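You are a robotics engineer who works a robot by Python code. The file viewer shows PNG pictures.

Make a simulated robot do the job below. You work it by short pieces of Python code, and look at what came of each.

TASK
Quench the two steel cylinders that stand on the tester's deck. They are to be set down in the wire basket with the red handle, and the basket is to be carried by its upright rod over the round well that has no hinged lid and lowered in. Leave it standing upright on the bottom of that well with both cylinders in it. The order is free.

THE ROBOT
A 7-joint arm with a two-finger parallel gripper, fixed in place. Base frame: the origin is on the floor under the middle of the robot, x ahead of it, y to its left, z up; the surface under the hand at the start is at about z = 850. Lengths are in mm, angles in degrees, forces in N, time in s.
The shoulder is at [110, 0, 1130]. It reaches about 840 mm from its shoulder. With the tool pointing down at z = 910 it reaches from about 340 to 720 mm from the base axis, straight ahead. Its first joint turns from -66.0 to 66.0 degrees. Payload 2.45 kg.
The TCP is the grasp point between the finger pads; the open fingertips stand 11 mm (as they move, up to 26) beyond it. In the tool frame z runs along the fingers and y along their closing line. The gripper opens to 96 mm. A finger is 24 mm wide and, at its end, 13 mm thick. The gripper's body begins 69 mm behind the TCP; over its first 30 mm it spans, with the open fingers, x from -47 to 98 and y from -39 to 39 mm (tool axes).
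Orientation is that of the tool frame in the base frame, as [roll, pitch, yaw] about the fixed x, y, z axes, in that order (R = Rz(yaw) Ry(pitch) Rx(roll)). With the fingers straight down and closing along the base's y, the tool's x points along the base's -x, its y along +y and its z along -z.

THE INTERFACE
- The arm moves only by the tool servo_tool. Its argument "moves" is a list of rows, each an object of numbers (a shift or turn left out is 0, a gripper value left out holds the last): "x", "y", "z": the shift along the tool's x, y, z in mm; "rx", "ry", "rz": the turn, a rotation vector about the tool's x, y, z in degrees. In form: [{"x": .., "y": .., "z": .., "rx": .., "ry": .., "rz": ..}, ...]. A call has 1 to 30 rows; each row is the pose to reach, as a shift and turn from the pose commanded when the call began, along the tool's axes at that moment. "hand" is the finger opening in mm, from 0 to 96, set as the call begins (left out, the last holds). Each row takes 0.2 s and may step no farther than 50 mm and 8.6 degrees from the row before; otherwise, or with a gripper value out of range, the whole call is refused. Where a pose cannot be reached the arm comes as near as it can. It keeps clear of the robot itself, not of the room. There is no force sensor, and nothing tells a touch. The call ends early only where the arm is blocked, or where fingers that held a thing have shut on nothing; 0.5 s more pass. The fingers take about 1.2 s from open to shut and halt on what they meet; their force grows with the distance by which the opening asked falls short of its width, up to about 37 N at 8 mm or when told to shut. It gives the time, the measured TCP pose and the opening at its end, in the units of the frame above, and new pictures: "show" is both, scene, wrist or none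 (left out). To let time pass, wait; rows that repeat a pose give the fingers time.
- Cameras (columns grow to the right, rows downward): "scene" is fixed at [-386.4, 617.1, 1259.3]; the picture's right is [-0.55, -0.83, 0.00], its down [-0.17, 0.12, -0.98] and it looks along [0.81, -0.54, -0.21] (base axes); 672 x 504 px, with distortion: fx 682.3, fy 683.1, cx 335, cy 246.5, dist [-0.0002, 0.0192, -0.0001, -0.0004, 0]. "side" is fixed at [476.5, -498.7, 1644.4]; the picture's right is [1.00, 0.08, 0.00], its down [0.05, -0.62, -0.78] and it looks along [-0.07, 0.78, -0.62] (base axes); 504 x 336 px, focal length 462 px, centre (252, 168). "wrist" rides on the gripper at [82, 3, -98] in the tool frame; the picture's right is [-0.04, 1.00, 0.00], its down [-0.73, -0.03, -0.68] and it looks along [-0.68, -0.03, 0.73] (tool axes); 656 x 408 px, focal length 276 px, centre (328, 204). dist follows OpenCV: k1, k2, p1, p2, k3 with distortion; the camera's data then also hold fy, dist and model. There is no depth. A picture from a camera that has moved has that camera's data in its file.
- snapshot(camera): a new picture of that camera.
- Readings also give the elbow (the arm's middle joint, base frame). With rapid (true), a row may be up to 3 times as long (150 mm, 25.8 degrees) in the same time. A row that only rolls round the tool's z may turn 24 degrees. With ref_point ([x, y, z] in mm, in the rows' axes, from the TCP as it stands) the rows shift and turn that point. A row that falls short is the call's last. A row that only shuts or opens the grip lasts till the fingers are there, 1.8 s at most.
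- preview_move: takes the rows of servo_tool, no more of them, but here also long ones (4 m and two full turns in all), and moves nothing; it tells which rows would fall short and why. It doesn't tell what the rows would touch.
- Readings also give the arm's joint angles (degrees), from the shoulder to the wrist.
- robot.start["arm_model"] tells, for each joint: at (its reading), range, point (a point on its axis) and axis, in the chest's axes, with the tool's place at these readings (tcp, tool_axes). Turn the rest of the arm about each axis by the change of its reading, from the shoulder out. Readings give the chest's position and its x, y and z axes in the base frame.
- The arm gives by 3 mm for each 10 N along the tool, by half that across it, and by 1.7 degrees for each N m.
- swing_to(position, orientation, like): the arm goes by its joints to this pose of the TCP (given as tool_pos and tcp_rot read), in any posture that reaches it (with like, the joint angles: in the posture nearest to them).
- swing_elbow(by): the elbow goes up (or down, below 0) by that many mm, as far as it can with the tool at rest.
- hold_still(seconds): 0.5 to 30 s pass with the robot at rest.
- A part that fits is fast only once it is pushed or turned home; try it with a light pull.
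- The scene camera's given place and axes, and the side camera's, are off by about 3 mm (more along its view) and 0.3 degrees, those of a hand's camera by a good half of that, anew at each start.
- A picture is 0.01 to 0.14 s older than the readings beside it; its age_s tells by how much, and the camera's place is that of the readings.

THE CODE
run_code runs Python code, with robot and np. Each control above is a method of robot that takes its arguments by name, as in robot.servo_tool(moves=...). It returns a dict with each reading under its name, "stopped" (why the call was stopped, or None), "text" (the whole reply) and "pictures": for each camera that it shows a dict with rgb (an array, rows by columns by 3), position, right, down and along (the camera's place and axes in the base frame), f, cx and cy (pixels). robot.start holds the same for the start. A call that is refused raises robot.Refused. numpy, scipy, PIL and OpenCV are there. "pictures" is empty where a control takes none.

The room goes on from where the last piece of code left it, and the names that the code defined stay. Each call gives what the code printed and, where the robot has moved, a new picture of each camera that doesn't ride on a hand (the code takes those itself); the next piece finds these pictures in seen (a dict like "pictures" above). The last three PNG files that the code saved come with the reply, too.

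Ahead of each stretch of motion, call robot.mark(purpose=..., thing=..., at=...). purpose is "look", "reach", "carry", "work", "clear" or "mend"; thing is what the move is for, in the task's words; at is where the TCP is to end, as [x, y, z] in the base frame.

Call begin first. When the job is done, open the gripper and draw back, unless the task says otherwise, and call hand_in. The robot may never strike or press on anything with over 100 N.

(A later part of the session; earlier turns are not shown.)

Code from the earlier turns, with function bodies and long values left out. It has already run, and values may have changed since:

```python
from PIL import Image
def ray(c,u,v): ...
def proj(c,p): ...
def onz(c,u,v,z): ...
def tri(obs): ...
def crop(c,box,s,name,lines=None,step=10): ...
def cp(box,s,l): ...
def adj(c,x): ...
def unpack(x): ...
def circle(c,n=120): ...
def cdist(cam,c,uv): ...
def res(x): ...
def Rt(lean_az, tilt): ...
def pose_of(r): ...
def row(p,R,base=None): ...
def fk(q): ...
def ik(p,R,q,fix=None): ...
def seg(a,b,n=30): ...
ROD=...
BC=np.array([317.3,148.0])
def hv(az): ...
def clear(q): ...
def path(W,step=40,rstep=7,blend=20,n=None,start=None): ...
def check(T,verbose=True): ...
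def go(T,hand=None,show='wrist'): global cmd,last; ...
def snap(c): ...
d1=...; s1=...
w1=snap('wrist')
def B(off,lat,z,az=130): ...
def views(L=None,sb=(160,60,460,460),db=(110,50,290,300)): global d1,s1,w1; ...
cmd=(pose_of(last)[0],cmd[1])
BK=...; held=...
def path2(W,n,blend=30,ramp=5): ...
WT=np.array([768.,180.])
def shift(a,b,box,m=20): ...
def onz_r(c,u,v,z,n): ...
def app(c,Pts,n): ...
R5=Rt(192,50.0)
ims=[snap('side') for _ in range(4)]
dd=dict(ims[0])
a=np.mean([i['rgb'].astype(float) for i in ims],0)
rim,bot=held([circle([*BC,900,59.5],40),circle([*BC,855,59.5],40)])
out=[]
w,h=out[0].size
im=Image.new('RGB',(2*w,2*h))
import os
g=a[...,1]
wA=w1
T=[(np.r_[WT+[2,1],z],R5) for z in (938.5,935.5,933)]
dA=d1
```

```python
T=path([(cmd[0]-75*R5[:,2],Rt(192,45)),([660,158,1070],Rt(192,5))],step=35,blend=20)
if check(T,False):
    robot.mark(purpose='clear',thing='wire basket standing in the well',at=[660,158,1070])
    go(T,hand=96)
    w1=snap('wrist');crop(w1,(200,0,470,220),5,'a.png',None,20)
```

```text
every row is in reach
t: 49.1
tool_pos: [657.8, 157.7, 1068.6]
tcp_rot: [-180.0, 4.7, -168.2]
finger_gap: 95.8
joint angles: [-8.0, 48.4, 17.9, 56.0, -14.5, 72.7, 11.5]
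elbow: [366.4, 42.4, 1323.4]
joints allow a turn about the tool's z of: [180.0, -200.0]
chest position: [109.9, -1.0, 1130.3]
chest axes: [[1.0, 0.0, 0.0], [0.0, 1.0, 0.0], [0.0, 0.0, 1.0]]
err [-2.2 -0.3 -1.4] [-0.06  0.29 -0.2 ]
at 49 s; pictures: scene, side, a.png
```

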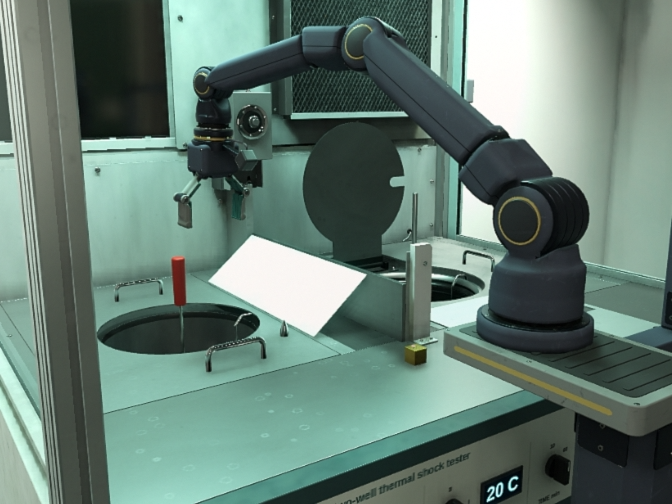

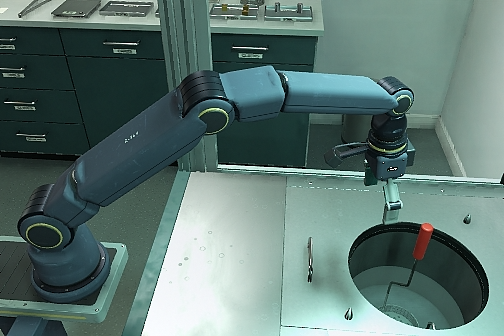

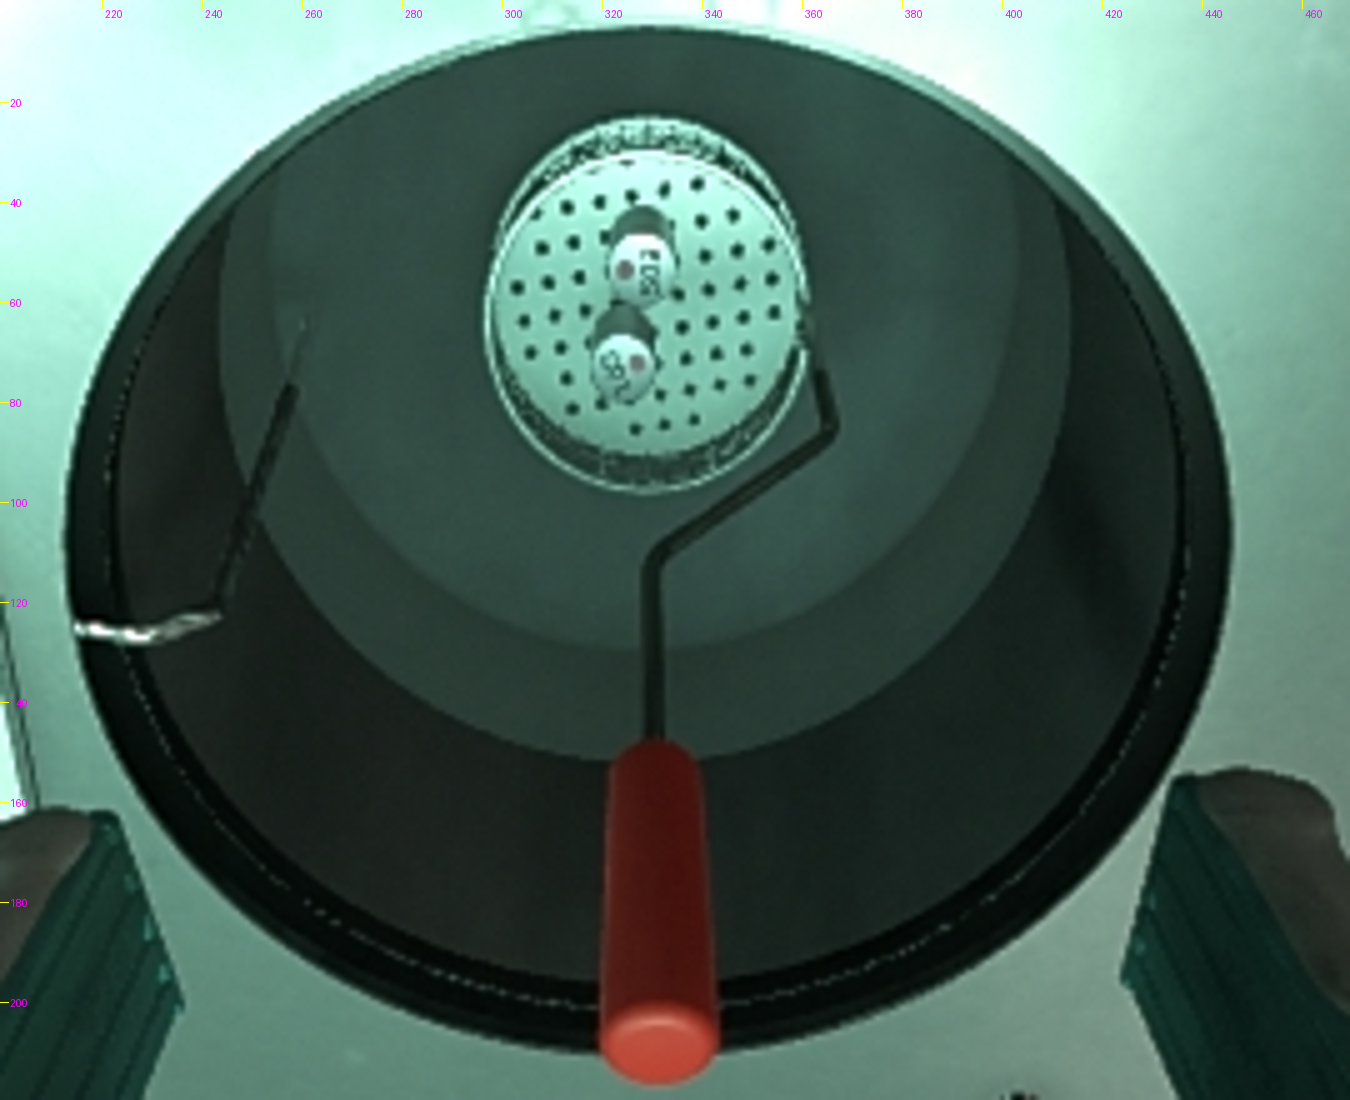

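Request:
hand_in()

```text
Handed in.
```

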